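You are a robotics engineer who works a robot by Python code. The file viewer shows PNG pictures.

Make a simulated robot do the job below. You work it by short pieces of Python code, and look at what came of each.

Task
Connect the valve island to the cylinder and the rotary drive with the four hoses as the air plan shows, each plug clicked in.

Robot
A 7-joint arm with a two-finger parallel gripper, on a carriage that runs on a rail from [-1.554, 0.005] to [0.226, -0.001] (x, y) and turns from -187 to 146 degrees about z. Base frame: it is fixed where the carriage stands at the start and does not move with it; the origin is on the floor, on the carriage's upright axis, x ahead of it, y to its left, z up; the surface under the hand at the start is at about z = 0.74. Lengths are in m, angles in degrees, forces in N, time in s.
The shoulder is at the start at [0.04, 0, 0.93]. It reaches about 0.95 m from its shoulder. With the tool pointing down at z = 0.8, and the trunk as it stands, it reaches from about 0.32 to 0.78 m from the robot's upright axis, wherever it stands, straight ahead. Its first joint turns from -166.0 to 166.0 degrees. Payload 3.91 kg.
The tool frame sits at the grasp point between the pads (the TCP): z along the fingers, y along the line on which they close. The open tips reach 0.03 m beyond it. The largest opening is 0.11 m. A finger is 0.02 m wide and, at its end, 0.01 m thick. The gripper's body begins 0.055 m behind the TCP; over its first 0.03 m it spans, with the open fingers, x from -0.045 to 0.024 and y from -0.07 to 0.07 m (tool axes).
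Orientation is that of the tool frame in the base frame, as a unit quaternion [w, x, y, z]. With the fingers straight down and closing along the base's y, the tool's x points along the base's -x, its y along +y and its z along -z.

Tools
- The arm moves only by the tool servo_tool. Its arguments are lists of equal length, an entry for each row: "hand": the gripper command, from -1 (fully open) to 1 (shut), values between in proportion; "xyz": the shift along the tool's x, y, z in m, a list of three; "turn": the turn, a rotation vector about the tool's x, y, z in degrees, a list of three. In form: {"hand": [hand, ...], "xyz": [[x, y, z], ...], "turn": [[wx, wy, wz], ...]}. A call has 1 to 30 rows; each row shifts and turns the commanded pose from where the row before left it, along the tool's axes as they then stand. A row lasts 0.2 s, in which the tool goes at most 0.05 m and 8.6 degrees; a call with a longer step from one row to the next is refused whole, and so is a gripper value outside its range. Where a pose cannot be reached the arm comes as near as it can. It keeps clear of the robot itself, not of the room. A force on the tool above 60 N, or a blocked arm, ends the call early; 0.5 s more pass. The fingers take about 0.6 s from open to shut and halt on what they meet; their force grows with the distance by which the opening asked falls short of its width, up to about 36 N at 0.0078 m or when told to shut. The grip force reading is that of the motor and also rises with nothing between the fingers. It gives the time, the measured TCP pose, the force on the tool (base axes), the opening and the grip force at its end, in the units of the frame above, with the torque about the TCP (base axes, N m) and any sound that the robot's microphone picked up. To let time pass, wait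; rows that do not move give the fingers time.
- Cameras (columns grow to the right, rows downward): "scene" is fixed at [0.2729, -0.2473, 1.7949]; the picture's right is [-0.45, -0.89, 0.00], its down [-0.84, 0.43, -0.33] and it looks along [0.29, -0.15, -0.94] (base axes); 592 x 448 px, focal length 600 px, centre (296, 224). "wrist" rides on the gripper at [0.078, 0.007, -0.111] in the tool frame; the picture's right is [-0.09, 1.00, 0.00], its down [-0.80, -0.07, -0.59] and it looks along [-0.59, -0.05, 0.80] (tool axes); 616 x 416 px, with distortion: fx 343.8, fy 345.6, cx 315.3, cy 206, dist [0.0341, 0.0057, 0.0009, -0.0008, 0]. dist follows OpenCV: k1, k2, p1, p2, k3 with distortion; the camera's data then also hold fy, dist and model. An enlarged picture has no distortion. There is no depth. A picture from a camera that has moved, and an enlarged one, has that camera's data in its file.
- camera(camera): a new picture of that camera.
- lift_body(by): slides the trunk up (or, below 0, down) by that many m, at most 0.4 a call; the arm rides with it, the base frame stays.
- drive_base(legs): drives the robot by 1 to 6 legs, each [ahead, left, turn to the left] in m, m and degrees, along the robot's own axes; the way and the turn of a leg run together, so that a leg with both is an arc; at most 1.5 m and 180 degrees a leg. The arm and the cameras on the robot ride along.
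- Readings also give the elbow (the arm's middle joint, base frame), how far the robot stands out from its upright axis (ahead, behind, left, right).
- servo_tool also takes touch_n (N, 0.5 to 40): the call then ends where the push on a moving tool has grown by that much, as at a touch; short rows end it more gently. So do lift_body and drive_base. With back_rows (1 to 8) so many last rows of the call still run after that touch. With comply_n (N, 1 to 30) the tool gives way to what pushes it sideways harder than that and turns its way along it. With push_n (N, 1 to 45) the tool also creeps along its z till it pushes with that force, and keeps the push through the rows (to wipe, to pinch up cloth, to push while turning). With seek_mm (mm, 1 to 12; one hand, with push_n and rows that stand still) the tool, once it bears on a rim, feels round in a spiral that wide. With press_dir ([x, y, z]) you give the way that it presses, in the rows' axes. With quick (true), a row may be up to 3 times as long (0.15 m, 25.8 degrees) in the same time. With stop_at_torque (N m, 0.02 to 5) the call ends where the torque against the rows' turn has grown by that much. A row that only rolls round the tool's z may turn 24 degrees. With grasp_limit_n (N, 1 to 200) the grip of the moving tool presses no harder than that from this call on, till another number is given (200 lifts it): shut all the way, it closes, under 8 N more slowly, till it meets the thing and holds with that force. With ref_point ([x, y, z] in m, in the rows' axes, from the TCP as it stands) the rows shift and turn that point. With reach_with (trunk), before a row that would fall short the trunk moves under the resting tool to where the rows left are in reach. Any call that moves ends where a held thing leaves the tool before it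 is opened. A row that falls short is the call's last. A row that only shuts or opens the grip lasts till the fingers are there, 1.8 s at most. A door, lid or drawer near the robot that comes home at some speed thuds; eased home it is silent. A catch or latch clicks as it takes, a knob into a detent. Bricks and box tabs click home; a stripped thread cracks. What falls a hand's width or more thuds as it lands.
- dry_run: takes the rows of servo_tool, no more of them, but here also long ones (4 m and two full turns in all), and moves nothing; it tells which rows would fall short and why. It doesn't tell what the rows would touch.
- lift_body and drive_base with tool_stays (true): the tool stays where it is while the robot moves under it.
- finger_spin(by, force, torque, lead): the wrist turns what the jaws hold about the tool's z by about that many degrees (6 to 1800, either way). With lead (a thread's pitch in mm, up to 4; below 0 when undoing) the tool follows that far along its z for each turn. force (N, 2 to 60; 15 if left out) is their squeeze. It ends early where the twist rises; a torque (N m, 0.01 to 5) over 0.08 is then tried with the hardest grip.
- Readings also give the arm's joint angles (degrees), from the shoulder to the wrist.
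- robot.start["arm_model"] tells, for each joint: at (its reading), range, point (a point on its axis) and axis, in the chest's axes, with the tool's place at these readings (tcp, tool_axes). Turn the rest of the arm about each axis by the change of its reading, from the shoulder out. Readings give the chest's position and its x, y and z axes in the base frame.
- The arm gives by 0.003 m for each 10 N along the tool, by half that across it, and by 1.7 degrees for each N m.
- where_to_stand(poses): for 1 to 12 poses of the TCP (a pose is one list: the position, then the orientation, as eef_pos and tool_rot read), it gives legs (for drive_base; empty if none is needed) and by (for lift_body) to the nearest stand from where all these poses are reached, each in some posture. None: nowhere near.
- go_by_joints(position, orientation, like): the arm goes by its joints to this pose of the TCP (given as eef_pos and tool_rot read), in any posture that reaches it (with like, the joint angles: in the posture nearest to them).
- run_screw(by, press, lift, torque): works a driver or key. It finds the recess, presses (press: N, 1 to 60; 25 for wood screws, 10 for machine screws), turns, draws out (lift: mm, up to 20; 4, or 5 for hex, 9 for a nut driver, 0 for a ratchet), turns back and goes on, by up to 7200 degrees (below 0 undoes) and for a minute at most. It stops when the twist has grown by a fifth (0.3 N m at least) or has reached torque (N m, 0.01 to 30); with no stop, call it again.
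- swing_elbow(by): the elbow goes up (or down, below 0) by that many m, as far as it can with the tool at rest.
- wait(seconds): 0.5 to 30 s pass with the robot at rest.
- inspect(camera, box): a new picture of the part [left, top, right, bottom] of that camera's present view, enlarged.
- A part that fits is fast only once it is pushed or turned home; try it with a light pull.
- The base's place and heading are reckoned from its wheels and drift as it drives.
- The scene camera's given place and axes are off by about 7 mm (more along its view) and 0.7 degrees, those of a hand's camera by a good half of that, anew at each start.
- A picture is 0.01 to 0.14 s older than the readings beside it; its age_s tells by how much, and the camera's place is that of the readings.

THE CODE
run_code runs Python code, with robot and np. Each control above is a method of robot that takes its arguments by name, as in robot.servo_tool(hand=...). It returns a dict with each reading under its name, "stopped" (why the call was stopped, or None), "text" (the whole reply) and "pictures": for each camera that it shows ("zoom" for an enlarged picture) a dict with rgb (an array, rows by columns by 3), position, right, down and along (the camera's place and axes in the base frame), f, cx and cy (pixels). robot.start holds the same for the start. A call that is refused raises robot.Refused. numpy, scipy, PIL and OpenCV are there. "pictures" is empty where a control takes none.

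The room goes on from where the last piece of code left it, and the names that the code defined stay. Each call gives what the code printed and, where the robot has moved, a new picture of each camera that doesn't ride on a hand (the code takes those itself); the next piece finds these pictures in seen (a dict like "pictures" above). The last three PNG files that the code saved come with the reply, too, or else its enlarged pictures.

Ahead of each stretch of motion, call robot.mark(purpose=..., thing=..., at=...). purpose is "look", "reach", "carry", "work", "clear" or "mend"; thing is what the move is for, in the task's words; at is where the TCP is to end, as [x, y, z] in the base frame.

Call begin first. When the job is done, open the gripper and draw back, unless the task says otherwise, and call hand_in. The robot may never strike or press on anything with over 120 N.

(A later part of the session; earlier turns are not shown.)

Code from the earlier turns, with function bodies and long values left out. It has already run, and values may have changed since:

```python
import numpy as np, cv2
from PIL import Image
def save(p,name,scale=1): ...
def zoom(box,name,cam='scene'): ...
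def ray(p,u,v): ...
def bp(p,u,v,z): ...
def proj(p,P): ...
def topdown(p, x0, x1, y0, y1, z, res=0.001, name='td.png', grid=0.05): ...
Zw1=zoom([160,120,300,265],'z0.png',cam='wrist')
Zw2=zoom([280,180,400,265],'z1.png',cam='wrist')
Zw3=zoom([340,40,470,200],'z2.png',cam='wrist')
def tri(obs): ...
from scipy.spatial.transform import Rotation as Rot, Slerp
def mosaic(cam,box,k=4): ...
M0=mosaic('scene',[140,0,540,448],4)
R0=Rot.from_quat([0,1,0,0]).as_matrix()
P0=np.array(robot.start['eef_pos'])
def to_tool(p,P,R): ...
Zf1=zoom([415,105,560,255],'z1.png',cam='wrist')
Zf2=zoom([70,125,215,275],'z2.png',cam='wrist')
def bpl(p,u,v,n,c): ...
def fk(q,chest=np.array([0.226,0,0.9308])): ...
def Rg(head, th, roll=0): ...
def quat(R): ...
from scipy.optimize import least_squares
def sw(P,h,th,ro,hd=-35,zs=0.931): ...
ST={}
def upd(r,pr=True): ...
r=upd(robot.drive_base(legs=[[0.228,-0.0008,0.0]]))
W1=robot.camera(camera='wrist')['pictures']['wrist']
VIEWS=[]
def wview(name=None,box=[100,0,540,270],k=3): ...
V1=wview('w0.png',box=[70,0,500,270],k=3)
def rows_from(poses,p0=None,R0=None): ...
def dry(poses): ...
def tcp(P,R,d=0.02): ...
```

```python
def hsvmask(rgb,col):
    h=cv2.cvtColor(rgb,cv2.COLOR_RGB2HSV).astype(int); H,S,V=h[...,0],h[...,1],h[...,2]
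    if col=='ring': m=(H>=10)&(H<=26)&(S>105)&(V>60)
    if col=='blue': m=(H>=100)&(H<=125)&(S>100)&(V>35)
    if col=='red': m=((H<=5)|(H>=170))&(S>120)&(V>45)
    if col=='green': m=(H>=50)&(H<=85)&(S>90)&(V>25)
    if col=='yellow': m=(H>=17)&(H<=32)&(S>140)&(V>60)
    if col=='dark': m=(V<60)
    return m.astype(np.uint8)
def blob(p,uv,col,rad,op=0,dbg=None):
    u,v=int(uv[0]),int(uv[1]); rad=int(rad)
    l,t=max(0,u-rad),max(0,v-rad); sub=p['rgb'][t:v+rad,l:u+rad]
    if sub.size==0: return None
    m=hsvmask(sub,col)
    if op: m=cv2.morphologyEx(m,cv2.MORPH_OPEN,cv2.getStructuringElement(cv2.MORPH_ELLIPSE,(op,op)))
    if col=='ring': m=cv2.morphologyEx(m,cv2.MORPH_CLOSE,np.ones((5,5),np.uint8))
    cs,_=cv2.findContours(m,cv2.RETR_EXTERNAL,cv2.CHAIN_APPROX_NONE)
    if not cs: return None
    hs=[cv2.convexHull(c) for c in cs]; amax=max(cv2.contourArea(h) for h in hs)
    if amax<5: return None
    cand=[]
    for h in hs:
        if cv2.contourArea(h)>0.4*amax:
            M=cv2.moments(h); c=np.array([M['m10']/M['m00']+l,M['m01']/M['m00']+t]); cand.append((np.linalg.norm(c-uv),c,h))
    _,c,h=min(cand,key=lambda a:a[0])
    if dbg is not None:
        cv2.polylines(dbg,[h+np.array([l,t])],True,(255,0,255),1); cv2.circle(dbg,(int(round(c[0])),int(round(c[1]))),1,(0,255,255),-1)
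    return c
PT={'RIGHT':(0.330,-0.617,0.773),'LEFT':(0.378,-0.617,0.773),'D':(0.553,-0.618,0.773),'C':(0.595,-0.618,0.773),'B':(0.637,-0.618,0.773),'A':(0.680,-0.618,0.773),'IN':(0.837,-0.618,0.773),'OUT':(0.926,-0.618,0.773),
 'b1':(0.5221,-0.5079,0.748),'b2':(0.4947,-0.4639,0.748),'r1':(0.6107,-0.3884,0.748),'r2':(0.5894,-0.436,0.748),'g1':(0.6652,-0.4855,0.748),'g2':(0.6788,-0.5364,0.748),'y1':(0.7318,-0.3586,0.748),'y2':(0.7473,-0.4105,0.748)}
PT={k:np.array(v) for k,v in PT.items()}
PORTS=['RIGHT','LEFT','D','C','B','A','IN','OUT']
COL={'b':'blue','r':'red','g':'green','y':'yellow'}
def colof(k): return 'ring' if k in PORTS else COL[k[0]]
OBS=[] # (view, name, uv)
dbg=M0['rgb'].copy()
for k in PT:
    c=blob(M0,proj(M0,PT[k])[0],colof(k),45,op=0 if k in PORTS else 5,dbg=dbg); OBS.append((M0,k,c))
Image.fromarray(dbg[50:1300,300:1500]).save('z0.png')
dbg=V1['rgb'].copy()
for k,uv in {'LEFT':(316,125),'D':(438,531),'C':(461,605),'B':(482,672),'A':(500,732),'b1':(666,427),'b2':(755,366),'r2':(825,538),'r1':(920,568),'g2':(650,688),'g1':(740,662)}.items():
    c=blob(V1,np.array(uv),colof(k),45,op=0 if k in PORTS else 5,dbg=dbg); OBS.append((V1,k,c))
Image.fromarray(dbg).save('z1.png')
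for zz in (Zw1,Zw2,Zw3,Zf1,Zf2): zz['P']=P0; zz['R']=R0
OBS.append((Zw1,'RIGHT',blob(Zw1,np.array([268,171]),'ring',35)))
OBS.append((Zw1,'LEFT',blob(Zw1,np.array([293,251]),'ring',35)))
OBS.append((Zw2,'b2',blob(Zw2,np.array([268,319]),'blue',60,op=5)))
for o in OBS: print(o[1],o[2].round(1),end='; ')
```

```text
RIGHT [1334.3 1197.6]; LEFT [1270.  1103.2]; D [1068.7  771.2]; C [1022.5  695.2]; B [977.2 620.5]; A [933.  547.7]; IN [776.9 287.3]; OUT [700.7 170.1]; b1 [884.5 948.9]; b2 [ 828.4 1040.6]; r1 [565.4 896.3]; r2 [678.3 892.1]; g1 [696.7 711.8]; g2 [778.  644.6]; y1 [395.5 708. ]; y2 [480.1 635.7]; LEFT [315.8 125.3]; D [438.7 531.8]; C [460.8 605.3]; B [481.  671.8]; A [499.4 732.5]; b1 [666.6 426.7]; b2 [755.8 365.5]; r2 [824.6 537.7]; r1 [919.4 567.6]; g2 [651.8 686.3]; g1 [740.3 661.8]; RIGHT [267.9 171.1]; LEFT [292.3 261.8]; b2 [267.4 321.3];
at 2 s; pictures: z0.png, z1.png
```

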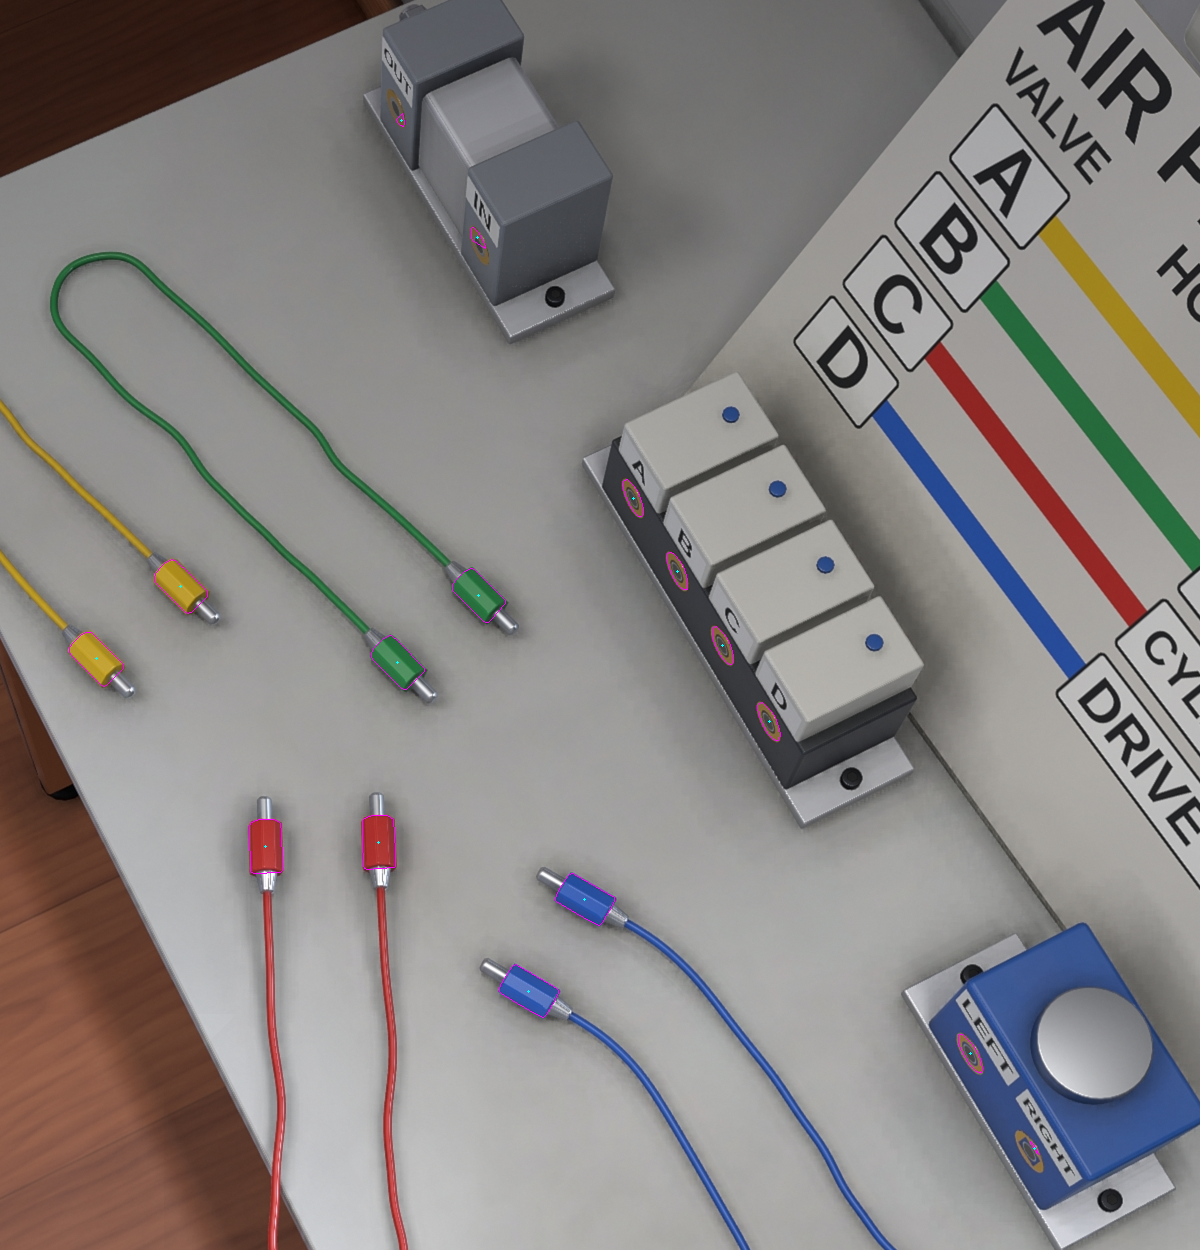

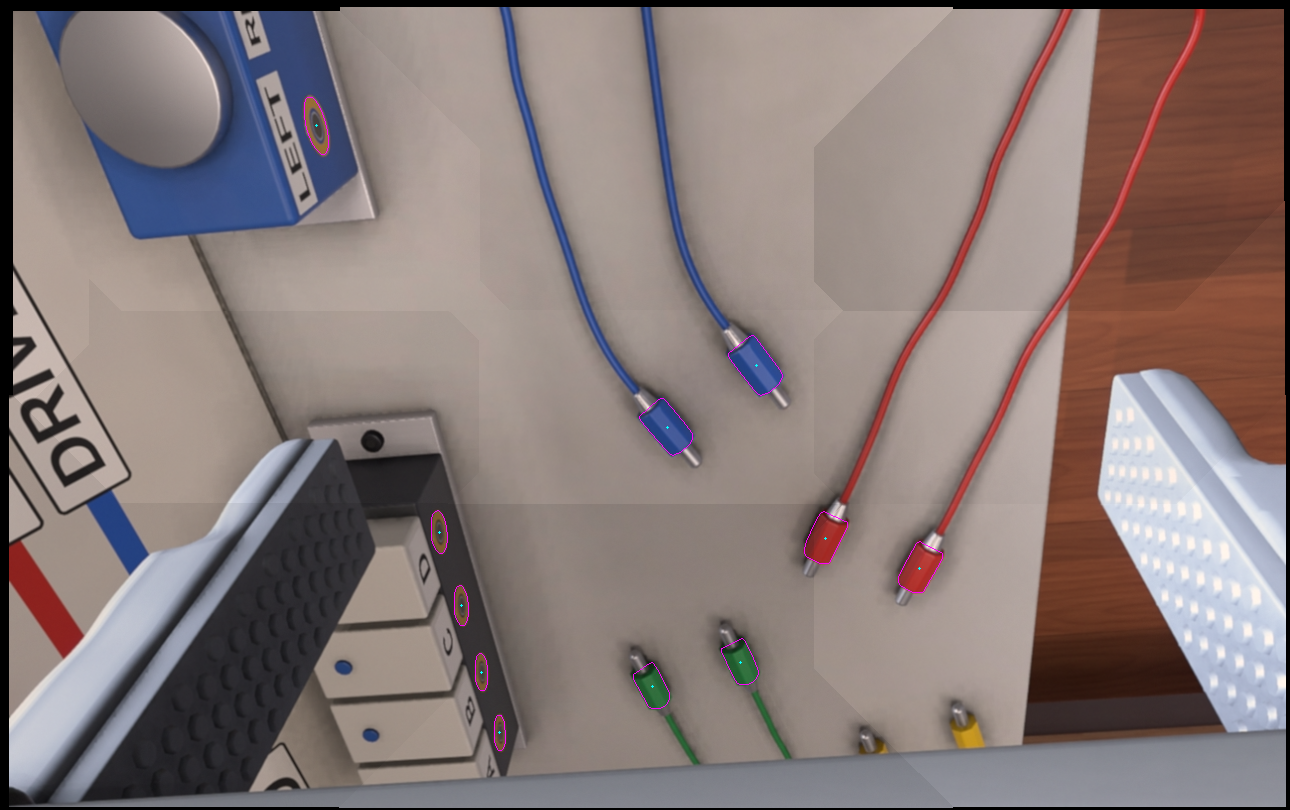

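```python
def ring(p,uv,rad,dbg=None,fr=0.5):
    u,v=int(uv[0]),int(uv[1]); rad=int(rad)
    l,t=max(0,u-rad),max(0,v-rad); sub=p['rgb'][t:v+rad,l:u+rad].astype(np.float32)
    y=cv2.GaussianBlur((sub[...,0]-sub[...,2])/(sub.sum(2)+60),(0,0),0.8)
    th=np.percentile(y,99)*fr
    m=(y>th).astype(np.uint8); m=cv2.morphologyEx(m,cv2.MORPH_CLOSE,np.ones((5,5),np.uint8))
    cs,_=cv2.findContours(m,cv2.RETR_EXTERNAL,cv2.CHAIN_APPROX_NONE)
    h=cv2.convexHull(max(cs,key=cv2.contourArea)); M=cv2.moments(h); c=np.array([M['m10']/M['m00']+l,M['m01']/M['m00']+t])
    if dbg is not None:
        cv2.polylines(dbg,[h+np.array([l,t])],True,(255,0,255),1); cv2.circle(dbg,(int(round(c[0])),int(round(c[1]))),1,(0,255,255),-1)
    return c
tiles=[]
for i,(vw,k,c) in enumerate(OBS):
    if k in PORTS:
        d=vw['rgb'].copy(); c2=ring(vw,c,38,d); c2=ring(vw,c2,38,d:=vw['rgb'].copy()); OBS[i]=(vw,k,c2)
        tiles.append(cv2.resize(d[int(c2[1])-40:int(c2[1])+40,int(c2[0])-40:int(c2[0])+40],None,fx=2,fy=2))
tiles.append(tiles[0]*0)
Image.fromarray(np.vstack([np.hstack(tiles[:8]),np.hstack(tiles[8:16])])).save('z0.png')
print({k:np.round(v,4) for k,v in to_tool(V1,V1['P'],V1['R']).items() if k in('position','right','down','along')})
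for i in range(3):
    r=robot.camera(camera='wrist'); print(r['pictures']['wrist']['position'],r.get('eef_pos'),r['text'][:200])
```

```text
{'position': array([ 0.0791,  0.0057, -0.1108]), 'right': array([-8.770e-02,  9.961e-01, -6.000e-04]), 'down': array([-0.8008, -0.0708, -0.5946]), 'along': array([-0.5924, -0.0517,  0.804 ])}
[ 0.2974 -0.4384  1.1908] None taken
[ 0.2974 -0.4384  1.1908] None taken
[ 0.2974 -0.4384  1.1908] None taken
at 2 s; pictures: z0.png
```

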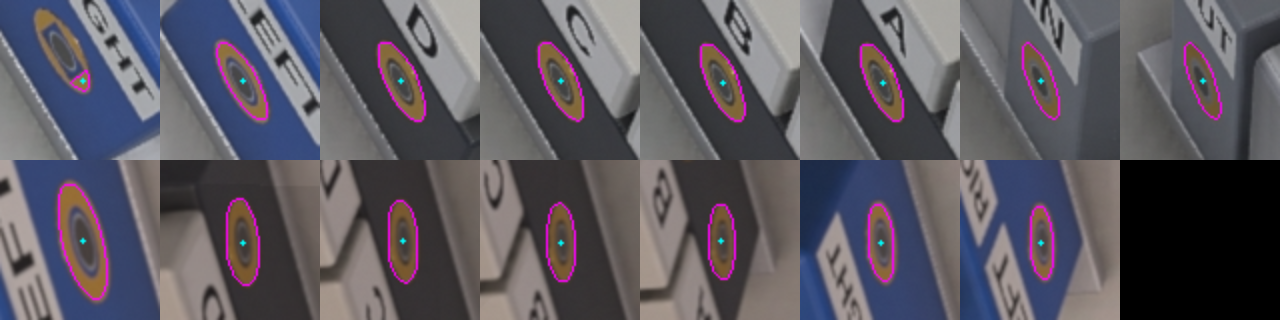

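```python
def ring(p,uv,rad,dbg=None,fr=0.5):
    u,v=int(uv[0]),int(uv[1]); rad=int(rad)
    l,t=max(0,u-rad),max(0,v-rad); sub=p['rgb'][t:v+rad,l:u+rad].astype(np.float32)
    y=cv2.GaussianBlur((sub[...,0]-sub[...,2])/(sub.sum(2)+60),(0,0),0.8)
    th=np.percentile(y,99)*fr
    m=(y>th).astype(np.uint8); m=cv2.morphologyEx(m,cv2.MORPH_CLOSE,np.ones((5,5),np.uint8))
    cs,_=cv2.findContours(m,cv2.RETR_EXTERNAL,cv2.CHAIN_APPROX_NONE)
    am=max(cv2.contourArea(c) for c in cs)
    h=cv2.convexHull(np.vstack([c for c in cs if cv2.contourArea(c)>0.1*am])); M=cv2.moments(h); c=np.array([M['m10']/M['m00']+l,M['m01']/M['m00']+t])
    if dbg is not None:
        cv2.polylines(dbg,[h+np.array([l,t])],True,(255,0,255),1); cv2.circle(dbg,(int(round(c[0])),int(round(c[1]))),1,(0,255,255),-1)
    return c
OBS[0]=(M0,'RIGHT',ring(M0,(1329,1201),38)); print(OBS[0][2])
CAM0=np.array([0.078,0.007,-0.111])
def ortho(M):
    U,_,Vt=np.linalg.svd(M); return U@Vt
CR0=ortho(np.c_[[-0.0874,0.9962,0.0],[-0.8007,-0.0702,-0.5949],[-0.5926,-0.0520,0.8038]])
def axes(p): return ortho(np.c_[p['right'],p['down'],p['along']])
def toolpose(vw):
    # mean of the two noisy readings of the tool pose
    Rc=axes(vw)@CR0.T; R=ortho(Rc+vw['R']); Pc=np.array(vw['position'])-R@CAM0
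    return (Pc+vw['P'])/2,R
def pin(vw,pos,Rc,X):
    q=(np.atleast_2d(X)-pos)@Rc; return np.c_[q[:,0]/q[:,2]*vw['f']+vw['cx'],q[:,1]/q[:,2]*vw['f']+vw['cy']]
for zz in (Zw1,Zw2,Zw3,Zf1,Zf2): zz['id']=0
V1['id']=1
FOBS=[(Zf1,(1,1),(186,54),0.1098),(Zf1,(-1,1),(170,164),0.1098),(Zf2,(1,-1),(411,58),0.1098),(Zf2,(-1,-1),(448,158),0.1098)]
CAL={'w':np.zeros(6),'s':np.zeros(6),'f':np.array([0.0095,0.03,0.0]),'v':{}}
TAB=['b1','b2','r1','r2','g1','g2','y1','y2']
def camw(cal=None):
    c=CAL['w'] if cal is None else cal
    return CAM0+c[:3],CR0@Rot.from_rotvec(c[3:]).as_matrix()
def BA(verbose=True):
    names=sorted({o[1] for o in OBS}); ids=sorted({o[0]['id'] for o in OBS if 'id' in o[0]})
    tp={}
    for o in OBS:
        if 'id' in o[0] and o[0]['id'] not in tp: tp[o[0]['id']]=toolpose(o[0])
    RS=axes(M0)
    def unpack(x):
        return x[:6],x[6:12],x[12:15],x[15:18],{k:x[18+3*i:21+3*i] for i,k in enumerate(names)},{k:x[18+3*len(names)+6*i:24+3*len(names)+6*i] for i,k in enumerate(ids)}
    def res(x,det=False):
        cw,cs,fg,g,X,dv=unpack(x); cp,cR=camw(cw); out=[];D=[]
        for vw,k,uv in OBS:
            if 'id' in vw:
                P,R=tp[vw['id']]; d=dv[vw['id']]; P=P+d[:3]; R=Rot.from_rotvec(d[3:]).as_matrix()@R
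                pos,Rc=P+R@cp,R@cR
            else: pos,Rc=np.array(M0['position'])+cs[:3],RS@Rot.from_rotvec(cs[3:]).as_matrix()
            dist=np.linalg.norm(X[k]-pos); e=(pin(vw,pos,Rc,X[k])[0]-uv)/vw['f']*dist
            sg=np.hypot(0.0002 if k in PORTS or k[0]=='_' else 0.0004,0.6/vw['f']*dist); out+=list(e/sg); D.append((vw.get('id','S'),k,(e*1000).round(2)))
        for vw,(sx,sy),uv,gap in FOBS:
            Xf=np.array([sx*fg[0],sy*(gap/2+fg[2]),fg[1]]); e=(pin(vw,cp,cR,Xf)[0]-np.array(uv))/vw['f']*0.16; out+=list(e/0.0003); D.append(('F',(sx,sy),(e*1000).round(2)))
        out+=list(cw[:3]/0.004)+list(cw[3:]/np.radians(0.4))+list(cs[:3]/0.008)+list(cs[3:]/np.radians(0.7))
        out+=[(fg[0]-0.0098)/0.001,(fg[1]-0.03)/0.001,fg[2]/0.0007]
        for k in ids: out+=list(dv[k][:3]/(0.0015 if k==0 else 0.0005))+list(dv[k][3:]/np.radians(0.05))
        for k in names:
            if k[:2] in TAB: out.append((X[k][2]-g[0])/0.0003)
            if k in PORTS: out+=[(X[k][1]-g[1])/0.002,(X[k][2]-g[2])/0.004]
        return D if det else np.array(out)
    x0=np.r_[CAL['w'],CAL['s'],CAL['f'],CAL.get('g',[0.745,-0.617,0.775]),np.concatenate([PT[k] for k in names]),np.zeros(6*len(ids))]
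    s=least_squares(res,x0,x_scale=0.001,loss='soft_l1',f_scale=2.0)
    cw,cs,fg,g,X,dv=unpack(s.x); CAL.update(w=cw,s=cs,f=fg,g=g,v=dv); PT.update(X)
    sd=np.sqrt(np.diag(np.linalg.pinv(s.jac.T@s.jac))); a=unpack(sd)
    if verbose:
        print('cost',round(s.cost,1),'n',len(s.fun))
        print('wrist',(cw[:3]*1000).round(2),np.degrees(cw[3:]).round(2),'sd',(a[0][:3]*1000).round(2),np.degrees(a[0][3:]).round(2))
        print('scene',(cs[:3]*1000).round(2),np.degrees(cs[3:]).round(2)); print('finger',fg.round(4),'plug z, port y, port z',g.round(4),a[3].round(4))
        for k in names:
            if k[0]!='_': print(k,X[k].round(4),(a[4][k]*1000).round(1))
        print('big residuals',[d for d in res(s.x,True) if np.abs(d[2]).max()>0.6])
        print('view offsets',{k:(v[:3]*1000).round(1) for k,v in dv.items()})
BA()
```

```text
[1329.16050616 1200.92507493]
cost 4.4 n 119
wrist [-5.52  1.26  5.68] [-0.23 -0.05 -0.05] sd [1.14 0.91 1.98] [0.27 0.29 0.14]
scene [-0.62  4.04  1.24] [-0.64 -0.51  0.25]
finger [0.0093 0.0297 0.0006] plug z, port y, port z [ 0.7496 -0.5956  0.7801] [0.0044 0.0022 0.0044]
A [ 0.6694 -0.5956  0.7804] [3.5 2.3 4.5]
B [ 0.6272 -0.5955  0.7804] [3.3 2.2 4.4]
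C [ 0.5853 -0.5955  0.7801] [3.  2.2 4.4]
D [ 0.5432 -0.5954  0.7801] [2.7 2.1 4.4]
IN [ 0.8225 -0.5958  0.7804] [5.1 2.6 5.5]
LEFT [ 0.3702 -0.5952  0.7794] [1.9 1.9 3.9]
OUT [ 0.9107 -0.596   0.7806] [5.9 2.7 5.6]
RIGHT [ 0.3222 -0.5953  0.779 ] [1.8 1.9 3.9]
b1 [ 0.5143 -0.4876  0.7496] [2.5 1.9 4.4]
b2 [ 0.488  -0.4442  0.7496] [2.3 1.8 4.4]
g1 [ 0.6571 -0.4654  0.7496] [3.4 2.1 4.4]
g2 [ 0.6703 -0.5158  0.7496] [3.5 2.2 4.4]
r1 [ 0.6033 -0.3694  0.7496] [3.  2.  4.4]
r2 [ 0.5813 -0.4167  0.7496] [2.9 1.9 4.4]
y1 [ 0.7238 -0.3396  0.7496] [4.  2.3 4.4]
y2 [ 0.7393 -0.3916  0.7496] [4.1 2.2 4.4]
big residuals []
view offsets {0: array([ 0.2, -0.8,  0.3]), 1: array([-0. ,  0.1, -0. ])}
at 2 s; pictures: none, as the robot has not moved
```

```python
def hand_of(gap): return float(np.clip(1-gap/0.055,-1,1))
GZ=0.026
def pose(G,h,th,ro=0,g=None):
    R=Rg(h,th,ro); g=np.array([0,0,GZ]) if g is None else np.array(g)
    return np.array(G,float)-R@g,R
def plan(ws,v=0.04,wm=7.5,p0=None,R0=None,ease=3,rnd=3):
    # ws: poses (p,R); corners are rounded, speed eases in and out
    ws=[(ST['p'] if p0 is None else p0,ST['R'] if R0 is None else R0)]+list(ws)
    Q=[Rot.from_matrix(w[1]).as_quat() for w in ws]
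    for i in range(1,len(Q)):
        if Q[i]@Q[i-1]<0: Q[i]=-Q[i]
    A=np.array([np.r_[w[0],q] for w,q in zip(ws,Q)])
    for _ in range(rnd):
        if len(A)<3: break
        B=[A[0]]
        for i in range(len(A)-1):
            if i>0: B.append(0.75*A[i]+0.25*A[i+1])
            if i<len(A)-2: B.append(0.25*A[i]+0.75*A[i+1])
        B.append(A[-1]); A=np.array(B)
    t=np.linspace(0,len(A)-1,40*len(A)); Dn=np.array([np.interp(t,np.arange(len(A)),A[:,j]) for j in range(7)]).T
    Dn[:,3:]/=np.linalg.norm(Dn[:,3:],axis=1)[:,None]
    Rs=Rot.from_quat(Dn[:,3:]); da=np.degrees((Rs[:-1].inv()*Rs[1:]).magnitude()); dp=np.linalg.norm(np.diff(Dn[:,:3],axis=0),axis=1)
    s=np.r_[0,np.cumsum(np.maximum(dp/v,da/wm))+1e-9*np.arange(1,len(dp)+1)]
    n=1
    while True:
        sp=np.minimum(1,np.minimum(np.arange(1,n+1),np.arange(n,0,-1))/ease)
        if sp.sum()>=s[-1]: break
        n+=1
    ss=np.cumsum(sp)/sp.sum()*s[-1]
    out=[]
    for a in ss:
        d=np.array([np.interp(a,s,Dn[:,j]) for j in range(7)]); out.append((d[:3],Rot.from_quat(d[3:]).as_matrix()))
    return out
def go(poses,hand,pr=True,**kw):
    xyz,turn=rows_from(poses); n=len(xyz)
    hs=[float(hand)]*n if np.isscalar(hand) else [float(a) for a in hand]
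    assert n<=30,n
    r=robot.servo_tool(hand=hs,xyz=xyz,turn=turn,**kw); upd(r,pr)
    ST['goal']=poses[-1]
    print('rows',n,'miss mm',((ST['p']-poses[-1][0])*1000).round(1),'deg',np.degrees(Rot.from_matrix(ST['R']@poses[-1][1].T).as_rotvec()).round(2),'stopped',r['stopped'])
    return r
TH=15
p,R=pose(PT['b1'],31,TH)
hov=(p-0.05*R[:,2],R)
mid=(hov[0]-0.08*R[:,2],R)
path=plan([mid,hov]); print(len(path),dry(path))
robot.mark(purpose='reach',thing='blue hose plug',at=[float(a) for a in p])
go(path,np.linspace(-0.9,hand_of(0.036),len(path)))
V2=wview('w0.png',box=[100,0,540,270],k=3); V2['id']=2
```

```text
10 every row is in reach
time_s: 4.2
eef_pos: [0.4983, -0.4981, 0.8212]
tool_rot: [0.125, -0.263, 0.956, 0.034]
wrist_force: [-0.8, 0.7, -1.0]
ft_torque: [-0.02, -0.01, -0.03]
finger_gap: 0.0359
grip_force: 0.1
joint angles: [62.9, 36.1, -10.5, 93.3, 25.0, 57.1, -117.3]
elbow: [0.3755, -0.2293, 1.215]
joints allow a turn about the tool's z of: [320.0, -120.0]
trunk travel left (down, up): [-0.375, 0.215]
robot x, y, heading: [0.2275, -0.0013, -0.1]
stands out: [0.308, 1.99, 0.225, 0.571]
chest position: [0.2258, -0.0008, 0.9297]
chest axes: [[1.0, 0.0, 0.0], [0.0, 1.0, 0.0], [0.0, 0.0, 1.0]]
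rows 10 miss mm [ 0.9 -0.4 -1.8] deg [-0.09  0.08 -0.24] stopped None
at 4 s; pictures: scene, w0.png
```

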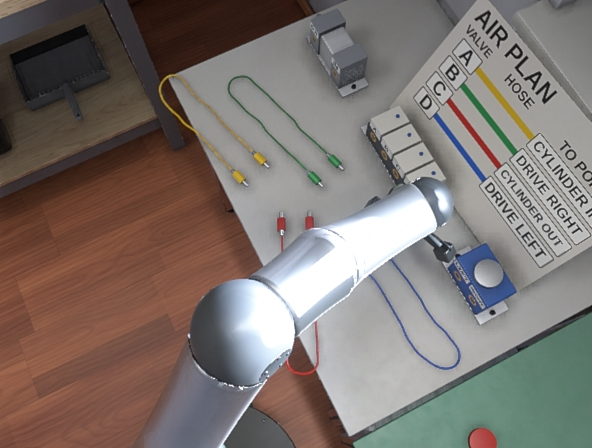

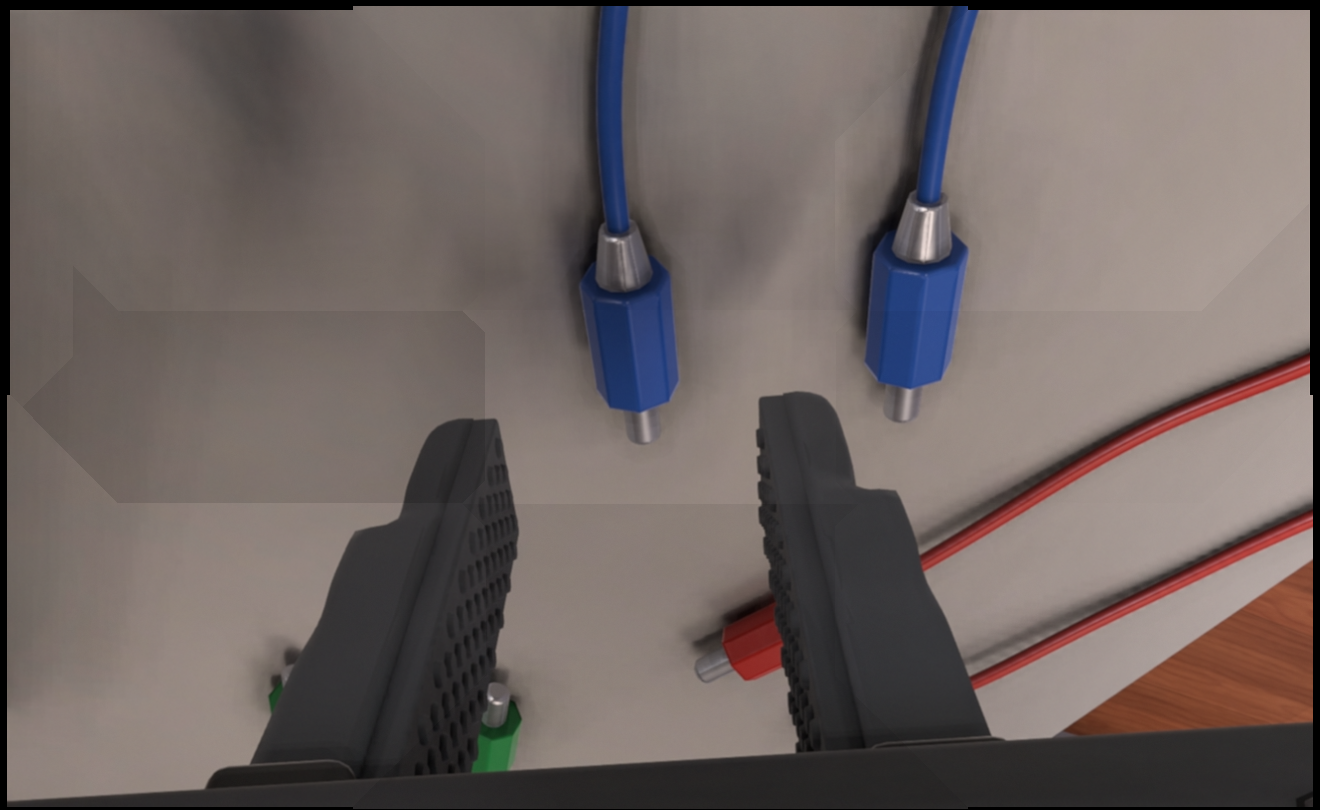

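```python
Zp=zoom([255,60,365,160],'z0.png',cam='wrist')
dbg=V2['rgb'].copy()
for k,uv in {'b1':(629,335),'b2':(915,310)}.items():
    c=blob(V2,np.array(uv),'blue',100,op=7,dbg=dbg); OBS.append((V2,k,c)); print(k,c)
FOBS+=[(V2,(1,1),(760,397),0.0359),(V2,(1,-1),(497,420),0.0359),(V2,(-1,-1),(518,527),0.0359)]
BA()
Image.fromarray(dbg[150:560,400:1020]).resize((1240,820)).save('z1.png')
```

```text
b1 [632.18856342 331.77724817]
b2 [913.45162747 307.13866082]
cost 6.8 n 135
wrist [-6.1   1.94  4.97] [ 0.09 -0.29 -0.1 ] sd [0.49 0.58 1.25] [0.14 0.19 0.13]
scene [-0.05  4.34  3.65] [-0.75 -0.41  0.26]
finger [0.0093 0.03   0.0008] plug z, port y, port z [ 0.746  -0.5975  0.7778] [0.0021 0.0011 0.003 ]
A [ 0.669  -0.5978  0.7773] [2.3 1.  2.9]
B [ 0.6265 -0.5976  0.7777] [2.1 1.  2.9]
C [ 0.5844 -0.5975  0.7776] [1.9 1.  2.9]
D [ 0.5421 -0.5974  0.7778] [1.8 1.  3. ]
IN [ 0.8222 -0.5977  0.7781] [3.7 1.6 4.5]
LEFT [ 0.3684 -0.5971  0.7776] [1.  0.9 2.6]
OUT [ 0.9105 -0.5979  0.7783] [4.4 1.7 4.6]
RIGHT [ 0.3202 -0.597   0.7775] [1.  1.  2.7]
b1 [ 0.5134 -0.4893  0.7459] [1.3 0.9 2.2]
b2 [ 0.487  -0.4456  0.746 ] [1.1 1.1 2.1]
g1 [ 0.6568 -0.4671  0.7459] [1.9 1.3 2.2]
g2 [ 0.67   -0.5178  0.7459] [2.  1.2 2.2]
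r1 [ 0.6028 -0.3705  0.746 ] [1.7 1.5 2.2]
r2 [ 0.5808 -0.418   0.7459] [1.6 1.3 2.2]
y1 [ 0.7239 -0.3407  0.746 ] [2.3 1.8 2.2]
y2 [ 0.7394 -0.3929  0.746 ] [2.3 1.6 2.2]
big residuals []
view offsets {0: array([-0.4, -0.9,  0.4]), 1: array([-0.1,  0. , -0.2]), 2: array([0.1, 0.1, 0.1])}
at 4 s; pictures: z0.png, z1.png
```

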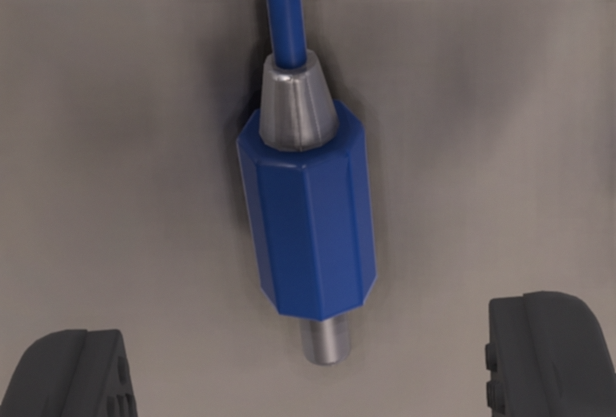

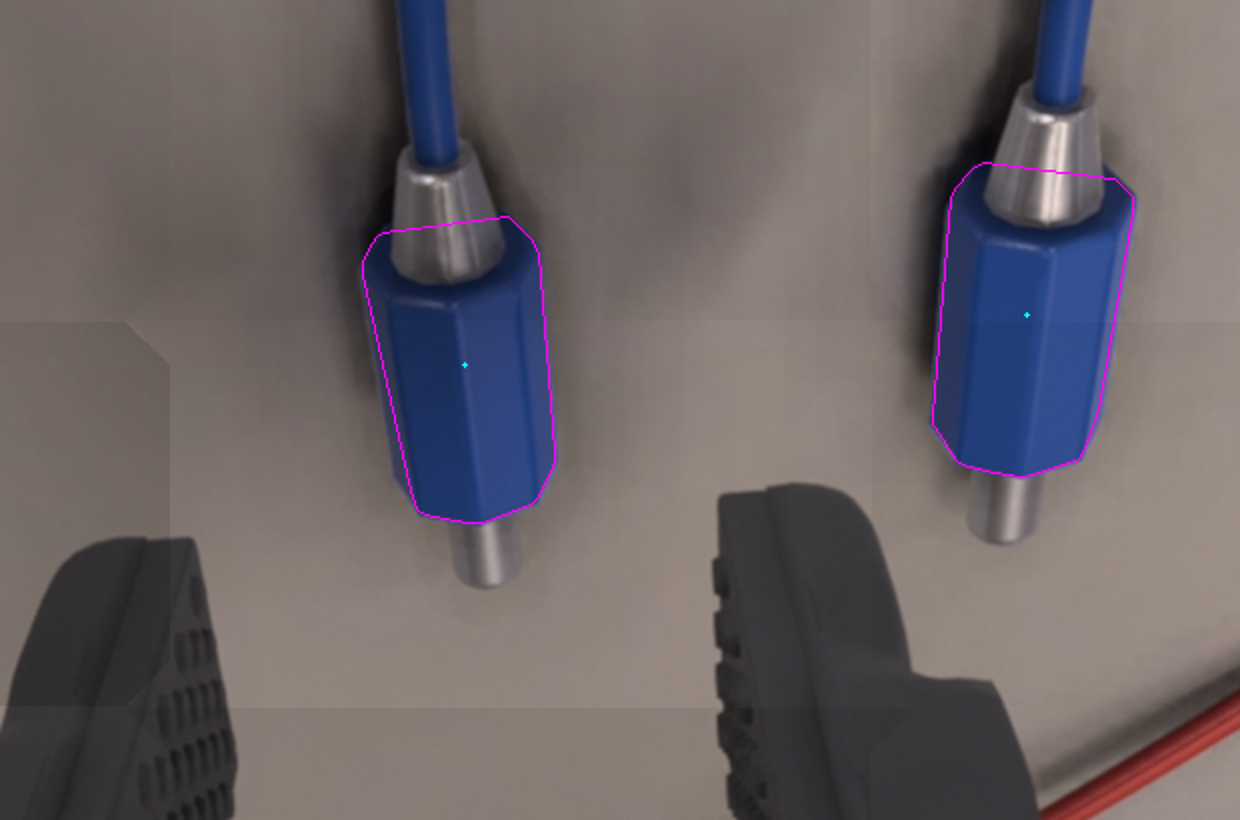

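```python
def fixed(vw):
    # the view with the fitted camera pose
    q={k:vw[k] for k in ('rgb','f','cx','cy')}
    if 'P' in vw:
        P,R=toolpose(vw); d=CAL['v'].get(vw.get('id'),np.zeros(6)); P=P+d[:3]; R=Rot.from_rotvec(d[3:]).as_matrix()@R
        cp,cR=camw(); pos,Rc=P+R@cp,R@cR; q['TP']=P; q['TR']=R
    else: pos,Rc=np.array(vw['position'])+CAL['s'][:3],axes(vw)@Rot.from_rotvec(CAL['s'][3:]).as_matrix()
    q.update(position=pos,right=Rc[:,0],down=Rc[:,1],along=Rc[:,2]); return q
def chroma(rgb,col):
    a=cv2.GaussianBlur(rgb.astype(np.float32),(0,0),0.7); r,g,b=a[...,0],a[...,1],a[...,2]; s=r+g+b+25
    return {'blue':(b-r)/s,'red':(r-g)/s,'green':(g-r)/s,'yellow':(np.minimum(r,g*1.25)-b)/s}[col]
THR={'blue':0.075,'red':0.20,'green':0.10,'yellow':0.22}
DIM={'r':0.008,'L':0.024}
def dirv(h,el=0): return np.array([np.cos(np.radians(h))*np.cos(np.radians(el)),np.sin(np.radians(h))*np.cos(np.radians(el)),np.sin(np.radians(el))])
def prism(C,d,r=None,L=None,ph=0):
    r=r or DIM['r']; L=L or DIM['L']
    a=np.cross([0,0,1.],d); a/=np.linalg.norm(a); b=np.cross(d,a); t=np.radians(np.arange(8)*45+ph)
    ringp=r*(np.cos(t)[:,None]*a+np.sin(t)[:,None]*b)
    return np.vstack([C+d*L/2+ringp,C-d*L/2+ringp])
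from scipy.spatial import ConvexHull
def silpts(q,C,col,thr=None):
    uv=proj(q,C)[0]; sc=q['f']/np.linalg.norm(C-q['position']); rad=int(0.026*sc)
    u,v=int(uv[0]),int(uv[1]); l,t=max(0,u-rad),max(0,v-rad); sub=q['rgb'][t:v+rad,l:u+rad]
    m=(chroma(sub,col)>(thr or THR[col])).astype(np.uint8); k=max(3,int(0.0015*sc)|1)
    m=cv2.morphologyEx(m,cv2.MORPH_OPEN,cv2.getStructuringElement(cv2.MORPH_ELLIPSE,(k,k)))
    k=max(3,int(0.006*sc)|1); core=cv2.morphologyEx(m,cv2.MORPH_OPEN,cv2.getStructuringElement(cv2.MORPH_ELLIPSE,(k,k)))
    n,lab,st,cen=cv2.connectedComponentsWithStats(core)
    i=1+np.argmin(np.linalg.norm(cen[1:]+[l,t]-uv,axis=1))
    m=m&cv2.dilate((lab==i).astype(np.uint8),cv2.getStructuringElement(cv2.MORPH_ELLIPSE,(k+2,k+2)))
    cs,_=cv2.findContours(m,cv2.RETR_EXTERNAL,cv2.CHAIN_APPROX_NONE); c=max(cs,key=cv2.contourArea); h=cv2.convexHull(c)
    pts=np.array([p_[0] for p_ in c if cv2.pointPolygonTest(h,(float(p_[0][0]),float(p_[0][1])),True)<1.5],float)
    return pts+[l,t]
def sdist(q,V,pts):
    E=ConvexHull(proj(q,V)).equations; return (pts@E[:,:2].T+E[:,2]).max(1)+0.5
def draw(q,C,d,im,ph=0):
    uv=proj(q,prism(C,d,ph=ph)); h=cv2.convexHull(np.round(uv*16).astype(np.int32)); cv2.polylines(im,[h],True,(255,0,255),1,cv2.LINE_AA,4)
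    ax=proj(q,np.array([C-d*0.022,C+d*0.024])); cv2.line(im,tuple(np.round(ax[0]).astype(int)),tuple(np.round(ax[1]).astype(int)),(0,255,255),1,cv2.LINE_AA)
def fitplug(q,C0,h0,col,z=None,dims=False,im=None,thr=None):
    z=CAL['g'][0] if z is None else z
    pts=silpts(q,np.array(C0),col,thr); c=bp(q,*pts.mean(0),z)
    f=lambda x: sdist(q,prism(np.array([x[0],x[1],z]),dirv(x[2]*1000),*(x[3:5] if dims else (None,None))),pts)
    x0=[c[0],c[1],h0/1000]+([DIM['r'],DIM['L']] if dims else [])
    s=least_squares(f,x0,loss='soft_l1',f_scale=0.7,x_scale=0.001); x=s.x; C=np.array([x[0],x[1],z])
    if im is not None:
        for p_ in pts[::3]: im[int(p_[1]),int(p_[0])]=(255,255,0)
        draw(q,C,dirv(x[2]*1000),im)
    return C,x[2]*1000,x[3:],float(np.sqrt(np.mean(s.fun**2)))
HD={'b1':31,'b2':32,'r1':-24,'r2':-24,'g1':195,'g2':194,'y1':196,'y2':197}
for vw in (V2,V1,M0):
    q=fixed(vw)
    for o in OBS:
        if o[0] is vw and o[1] in TAB:
            C,h,dm,e=fitplug(q,PT[o[1]],HD[o[1]],colof(o[1]),dims=True); print(vw.get('id','S'),o[1],C.round(4),round(h,1),(dm*1000).round(2),round(e,2))
```

```text
2 b1 [ 0.514  -0.4891  0.746 ] 31.3 [ 7.92 23.39] 1.06
2 b2 [ 0.4876 -0.4453  0.746 ] 32.0 [ 8.22 22.79] 1.06
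1 b1 [ 0.5135 -0.4892  0.746 ] 30.9 [ 8.25 22.82] 0.43
1 b2 [ 0.487  -0.4456  0.746 ] 31.0 [ 7.94 23.08] 0.38
1 r2 [ 0.5802 -0.4178  0.746 ] -24.3 [ 7.93 22.2 ] 0.39
1 r1 [ 0.6025 -0.3704  0.746 ] -24.9 [ 8.13 21.74] 0.38
1 g2 [ 0.6695 -0.5179  0.746 ] 194.7 [ 7.81 21.99] 0.44
1 g1 [ 0.6563 -0.4671  0.746 ] 194.2 [ 7.59 22.09] 0.4
S b1 [ 0.5133 -0.4894  0.746 ] 31.0 [ 8.29 24.36] 0.38
S b2 [ 0.4868 -0.4458  0.746 ] 31.0 [ 8.07 24.41] 0.37
S r1 [ 0.6023 -0.3703  0.746 ] -24.9 [ 7.45 22.99] 0.43
S r2 [ 0.5802 -0.4176  0.746 ] -24.8 [ 7.45 23.03] 0.41
S g1 [ 0.6565 -0.4671  0.746 ] 194.3 [ 7.99 22.86] 0.36
S g2 [ 0.6698 -0.5179  0.746 ] 194.7 [ 7.94 22.97] 0.4
S y1 [ 0.7237 -0.3408  0.746 ] 196.3 [ 7.6  22.83] 0.33
S y2 [ 0.7393 -0.3929  0.746 ] 196.7 [ 7.68 22.72] 0.36
at 4 s; pictures: none, as the robot has not moved
```

```python
DIM.update(r=0.008,L=0.023)
def refit():
    for i,(vw,k,uv) in enumerate(OBS):
        if k[:2] in TAB and vw is not Zw2:
            q=fixed(vw); C,h,_,e=fitplug(q,PT[k],HD[k],colof(k)); OBS[i]=(vw,k,proj(q,C)[0])
refit(); BA(False); print(CAL['g'],PT['b1'],CAL['w'][:3])
def cur():
    # best estimate of the present tool pose (both readings)
    w=robot.camera(camera='wrist')['pictures']['wrist']; w['P']=ST['p']; w['R']=ST['R']
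    return toolpose(w)
q=fixed(V2); C,h,_,e=fitplug(q,PT['b1'],31,'blue'); print(C,h)
ST['p'],ST['R']=q['TP'],q['TR']
p,R=pose(C+[0,0,0.0005],h,TH); print(p,'lowest corner',(p+R@[0.0095,0,0.03])[2]-(C[2]-0.008))
path=plan([(p,R)],v=0.02,ease=2)
go(path,hand_of(0.032))
V3=wview('w0.png',box=[180,60,450,260],k=4); V3['id']=3
```

```text
[ 0.74660706 -0.5973046   0.77848723] [ 0.51375102 -0.48920496  0.74661586] [-0.00583046  0.0018925   0.00499583]
[ 0.51366877 -0.48925151  0.74660706] 31.338738376068118
[ 0.50792123 -0.49275139  0.77222113] lowest corner 0.0021775157663697087
time_s: 5.5
eef_pos: [0.5061, -0.4918, 0.773]
tool_rot: [0.126, -0.269, 0.954, 0.035]
wrist_force: [0.0, 0.6, -0.9]
ft_torque: [-0.01, 0.03, 0.0]
finger_gap: 0.032
grip_force: 0.1
joint angles: [63.0, 40.1, -8.8, 95.1, 26.4, 51.3, -119.1]
elbow: [0.3847, -0.2477, 1.1936]
joints allow a turn about the tool's z of: [320.0, -120.0]
trunk travel left (down, up): [-0.375, 0.215]
robot x, y, heading: [0.2275, -0.0013, -0.1]
stands out: [0.317, 1.99, 0.225, 0.566]
chest position: [0.2258, -0.0008, 0.9297]
chest axes: [[1.0, 0.0, 0.0], [0.0, 1.0, 0.0], [0.0, 0.0, 1.0]]
rows 4 miss mm [-1.8  1.   0.8] deg [-0.03 -0.06  0.15] stopped None
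at 6 s; pictures: scene, w0.png
```

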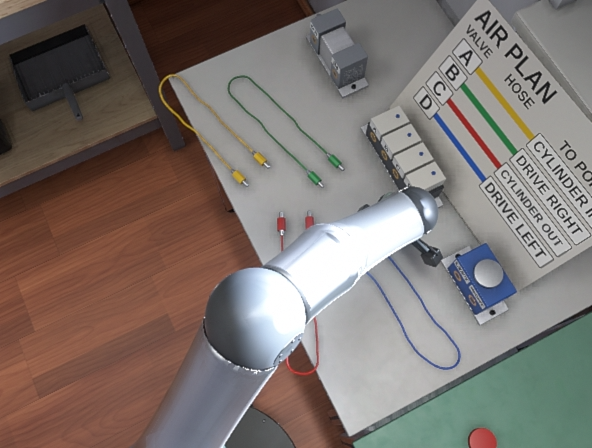

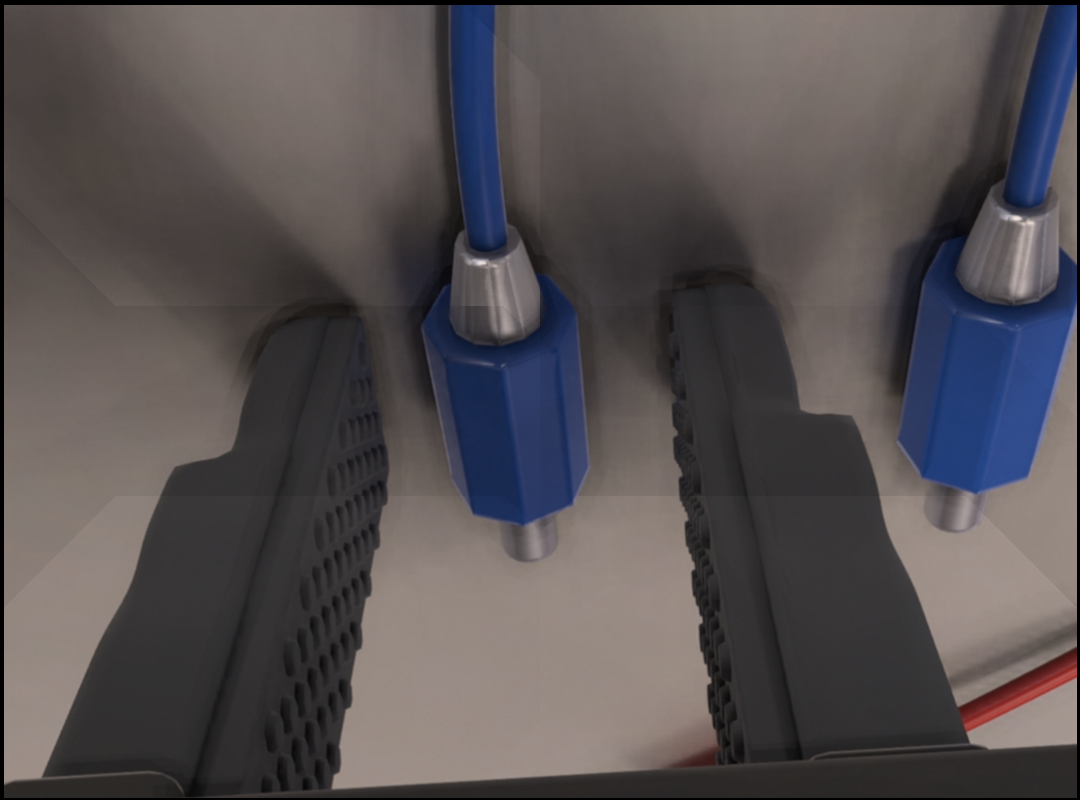

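```python
q=fixed(V3)
for k in ('b1','b2'):
    C,h,dm,e=fitplug(q,PT[k],31,'blue',dims=(k=='b1')); print(k,C.round(4),h,dm,e)
    C,h,dm,e=fitplug(q,PT[k],31,'blue'); OBS.append((V3,k,proj(q,C)[0]))
FOBS+=[(V3,(1,1),(673,292),0.032),(V3,(1,-1),(361,319),0.032)]
BA()
q=fixed(V3); print('plug in tool',(q['TR'].T@(PT['b1']-q['TP'])).round(4))
im=V3['rgb'].copy(); fitplug(q,PT['b1'],31,'blue',im=im)
for sx in (1,-1):
  for sy in (1,-1):
    uv=proj(q,q['TP']+q['TR']@np.array([sx*CAL['f'][0],sy*(0.016+CAL['f'][2]),CAL['f'][1]]))[0]; cv2.circle(im,(int(uv[0]),int(uv[1])),3,(0,255,0),-1)
Image.fromarray(im[180:620,250:820]).resize((1140,880)).save('z0.png')
```

```text
b1 [ 0.5142 -0.4896  0.7466] 31.150433994783164 [0.00788663 0.02269095] 2.7304714354849815
b2 [ 0.4874 -0.4459  0.7466] 31.576381142932814 [] 5.332222578974024
cost 6.8 n 149
wrist [-5.87  2.1   5.13] [-0.02 -0.33 -0.1 ] sd [0.43 0.49 1.2 ] [0.12 0.17 0.12]
scene [0.26 5.04 2.7 ] [-0.7  -0.36  0.28]
finger [0.0092 0.0299 0.0008] plug z, port y, port z [ 0.7468 -0.5976  0.7789] [0.0017 0.001  0.0027]
A [ 0.6688 -0.5978  0.7789] [2.1 0.9 2.5]
B [ 0.6264 -0.5976  0.7791] [1.9 0.9 2.5]
C [ 0.5844 -0.5976  0.779 ] [1.7 0.9 2.6]
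D [ 0.5422 -0.5974  0.7791] [1.6 0.9 2.7]
IN [ 0.822  -0.598   0.7794] [3.4 1.5 4.3]
LEFT [ 0.3689 -0.5972  0.7781] [0.9 0.8 2.3]
OUT [ 0.9101 -0.5981  0.7796] [4.  1.6 4.4]
RIGHT [ 0.3207 -0.5971  0.7779] [0.9 0.9 2.5]
b1 [ 0.5137 -0.4896  0.7469] [1.2 0.7 1.8]
b2 [ 0.4873 -0.446   0.7469] [1.  1.  1.7]
g1 [ 0.6565 -0.4676  0.7468] [1.7 1.1 1.8]
g2 [ 0.6698 -0.5182  0.7468] [1.7 1.  1.8]
r1 [ 0.6024 -0.3707  0.7469] [1.5 1.3 1.8]
r2 [ 0.5803 -0.418   0.7468] [1.4 1.1 1.8]
y1 [ 0.7237 -0.3414  0.7468] [2.  1.6 1.8]
y2 [ 0.7392 -0.3934  0.7468] [2.  1.4 1.8]
big residuals []
view offsets {0: array([-0.3, -0.8,  0.1]), 1: array([-0.1,  0. , -0.1]), 2: array([ 0.1, -0.1,  0.1]), 3: array([-0. ,  0.2,  0. ])}
plug in tool [-0.0008 -0.0014  0.0269]
at 6 s; pictures: z0.png
```

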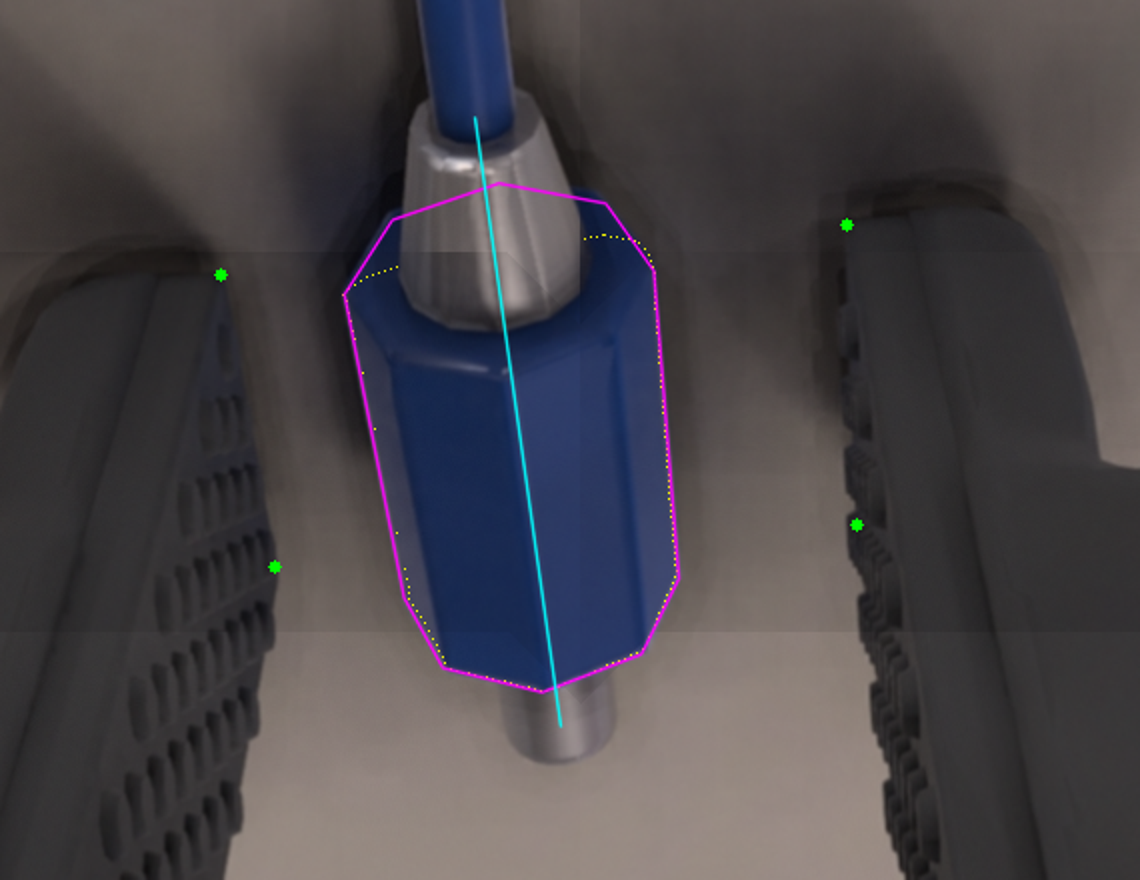

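```python
r=upd(robot.servo_tool(hand=[hand_of(0.026),hand_of(0.02),1.0],xyz=[[0,-0.0012,0.0015],[0,0,0],[0,0,0]],turn=[[0,0,0]]*3))
V4=wview('w0.png',box=[180,60,450,260],k=4); V4['id']=4
```

```text
time_s: 6.2
eef_pos: [0.5068, -0.493, 0.7719]
tool_rot: [0.126, -0.269, 0.954, 0.036]
wrist_force: [-1.7, 1.3, 2.4]
mean force: [-0.58, 0.49, 1.76]
ft_torque: [0.02, 0.07, -0.02]
finger_gap: 0.0145
grip_force: 36.3
joint angles: [63.0, 40.4, -8.8, 94.6, 26.4, 51.5, -119.0]
elbow: [0.3841, -0.246, 1.1945]
joints allow a turn about the tool's z of: [320.0, -120.0]
trunk travel left (down, up): [-0.375, 0.215]
robot x, y, heading: [0.2275, -0.0013, -0.1]
stands out: [0.318, 1.99, 0.225, 0.568]
chest position: [0.2257, -0.0007, 0.9298]
chest axes: [[1.0, -0.0001, 0.0001], [0.0001, 1.0, -0.0002], [-0.0001, 0.0002, 1.0]]
at 6 s; pictures: scene, w0.png
```

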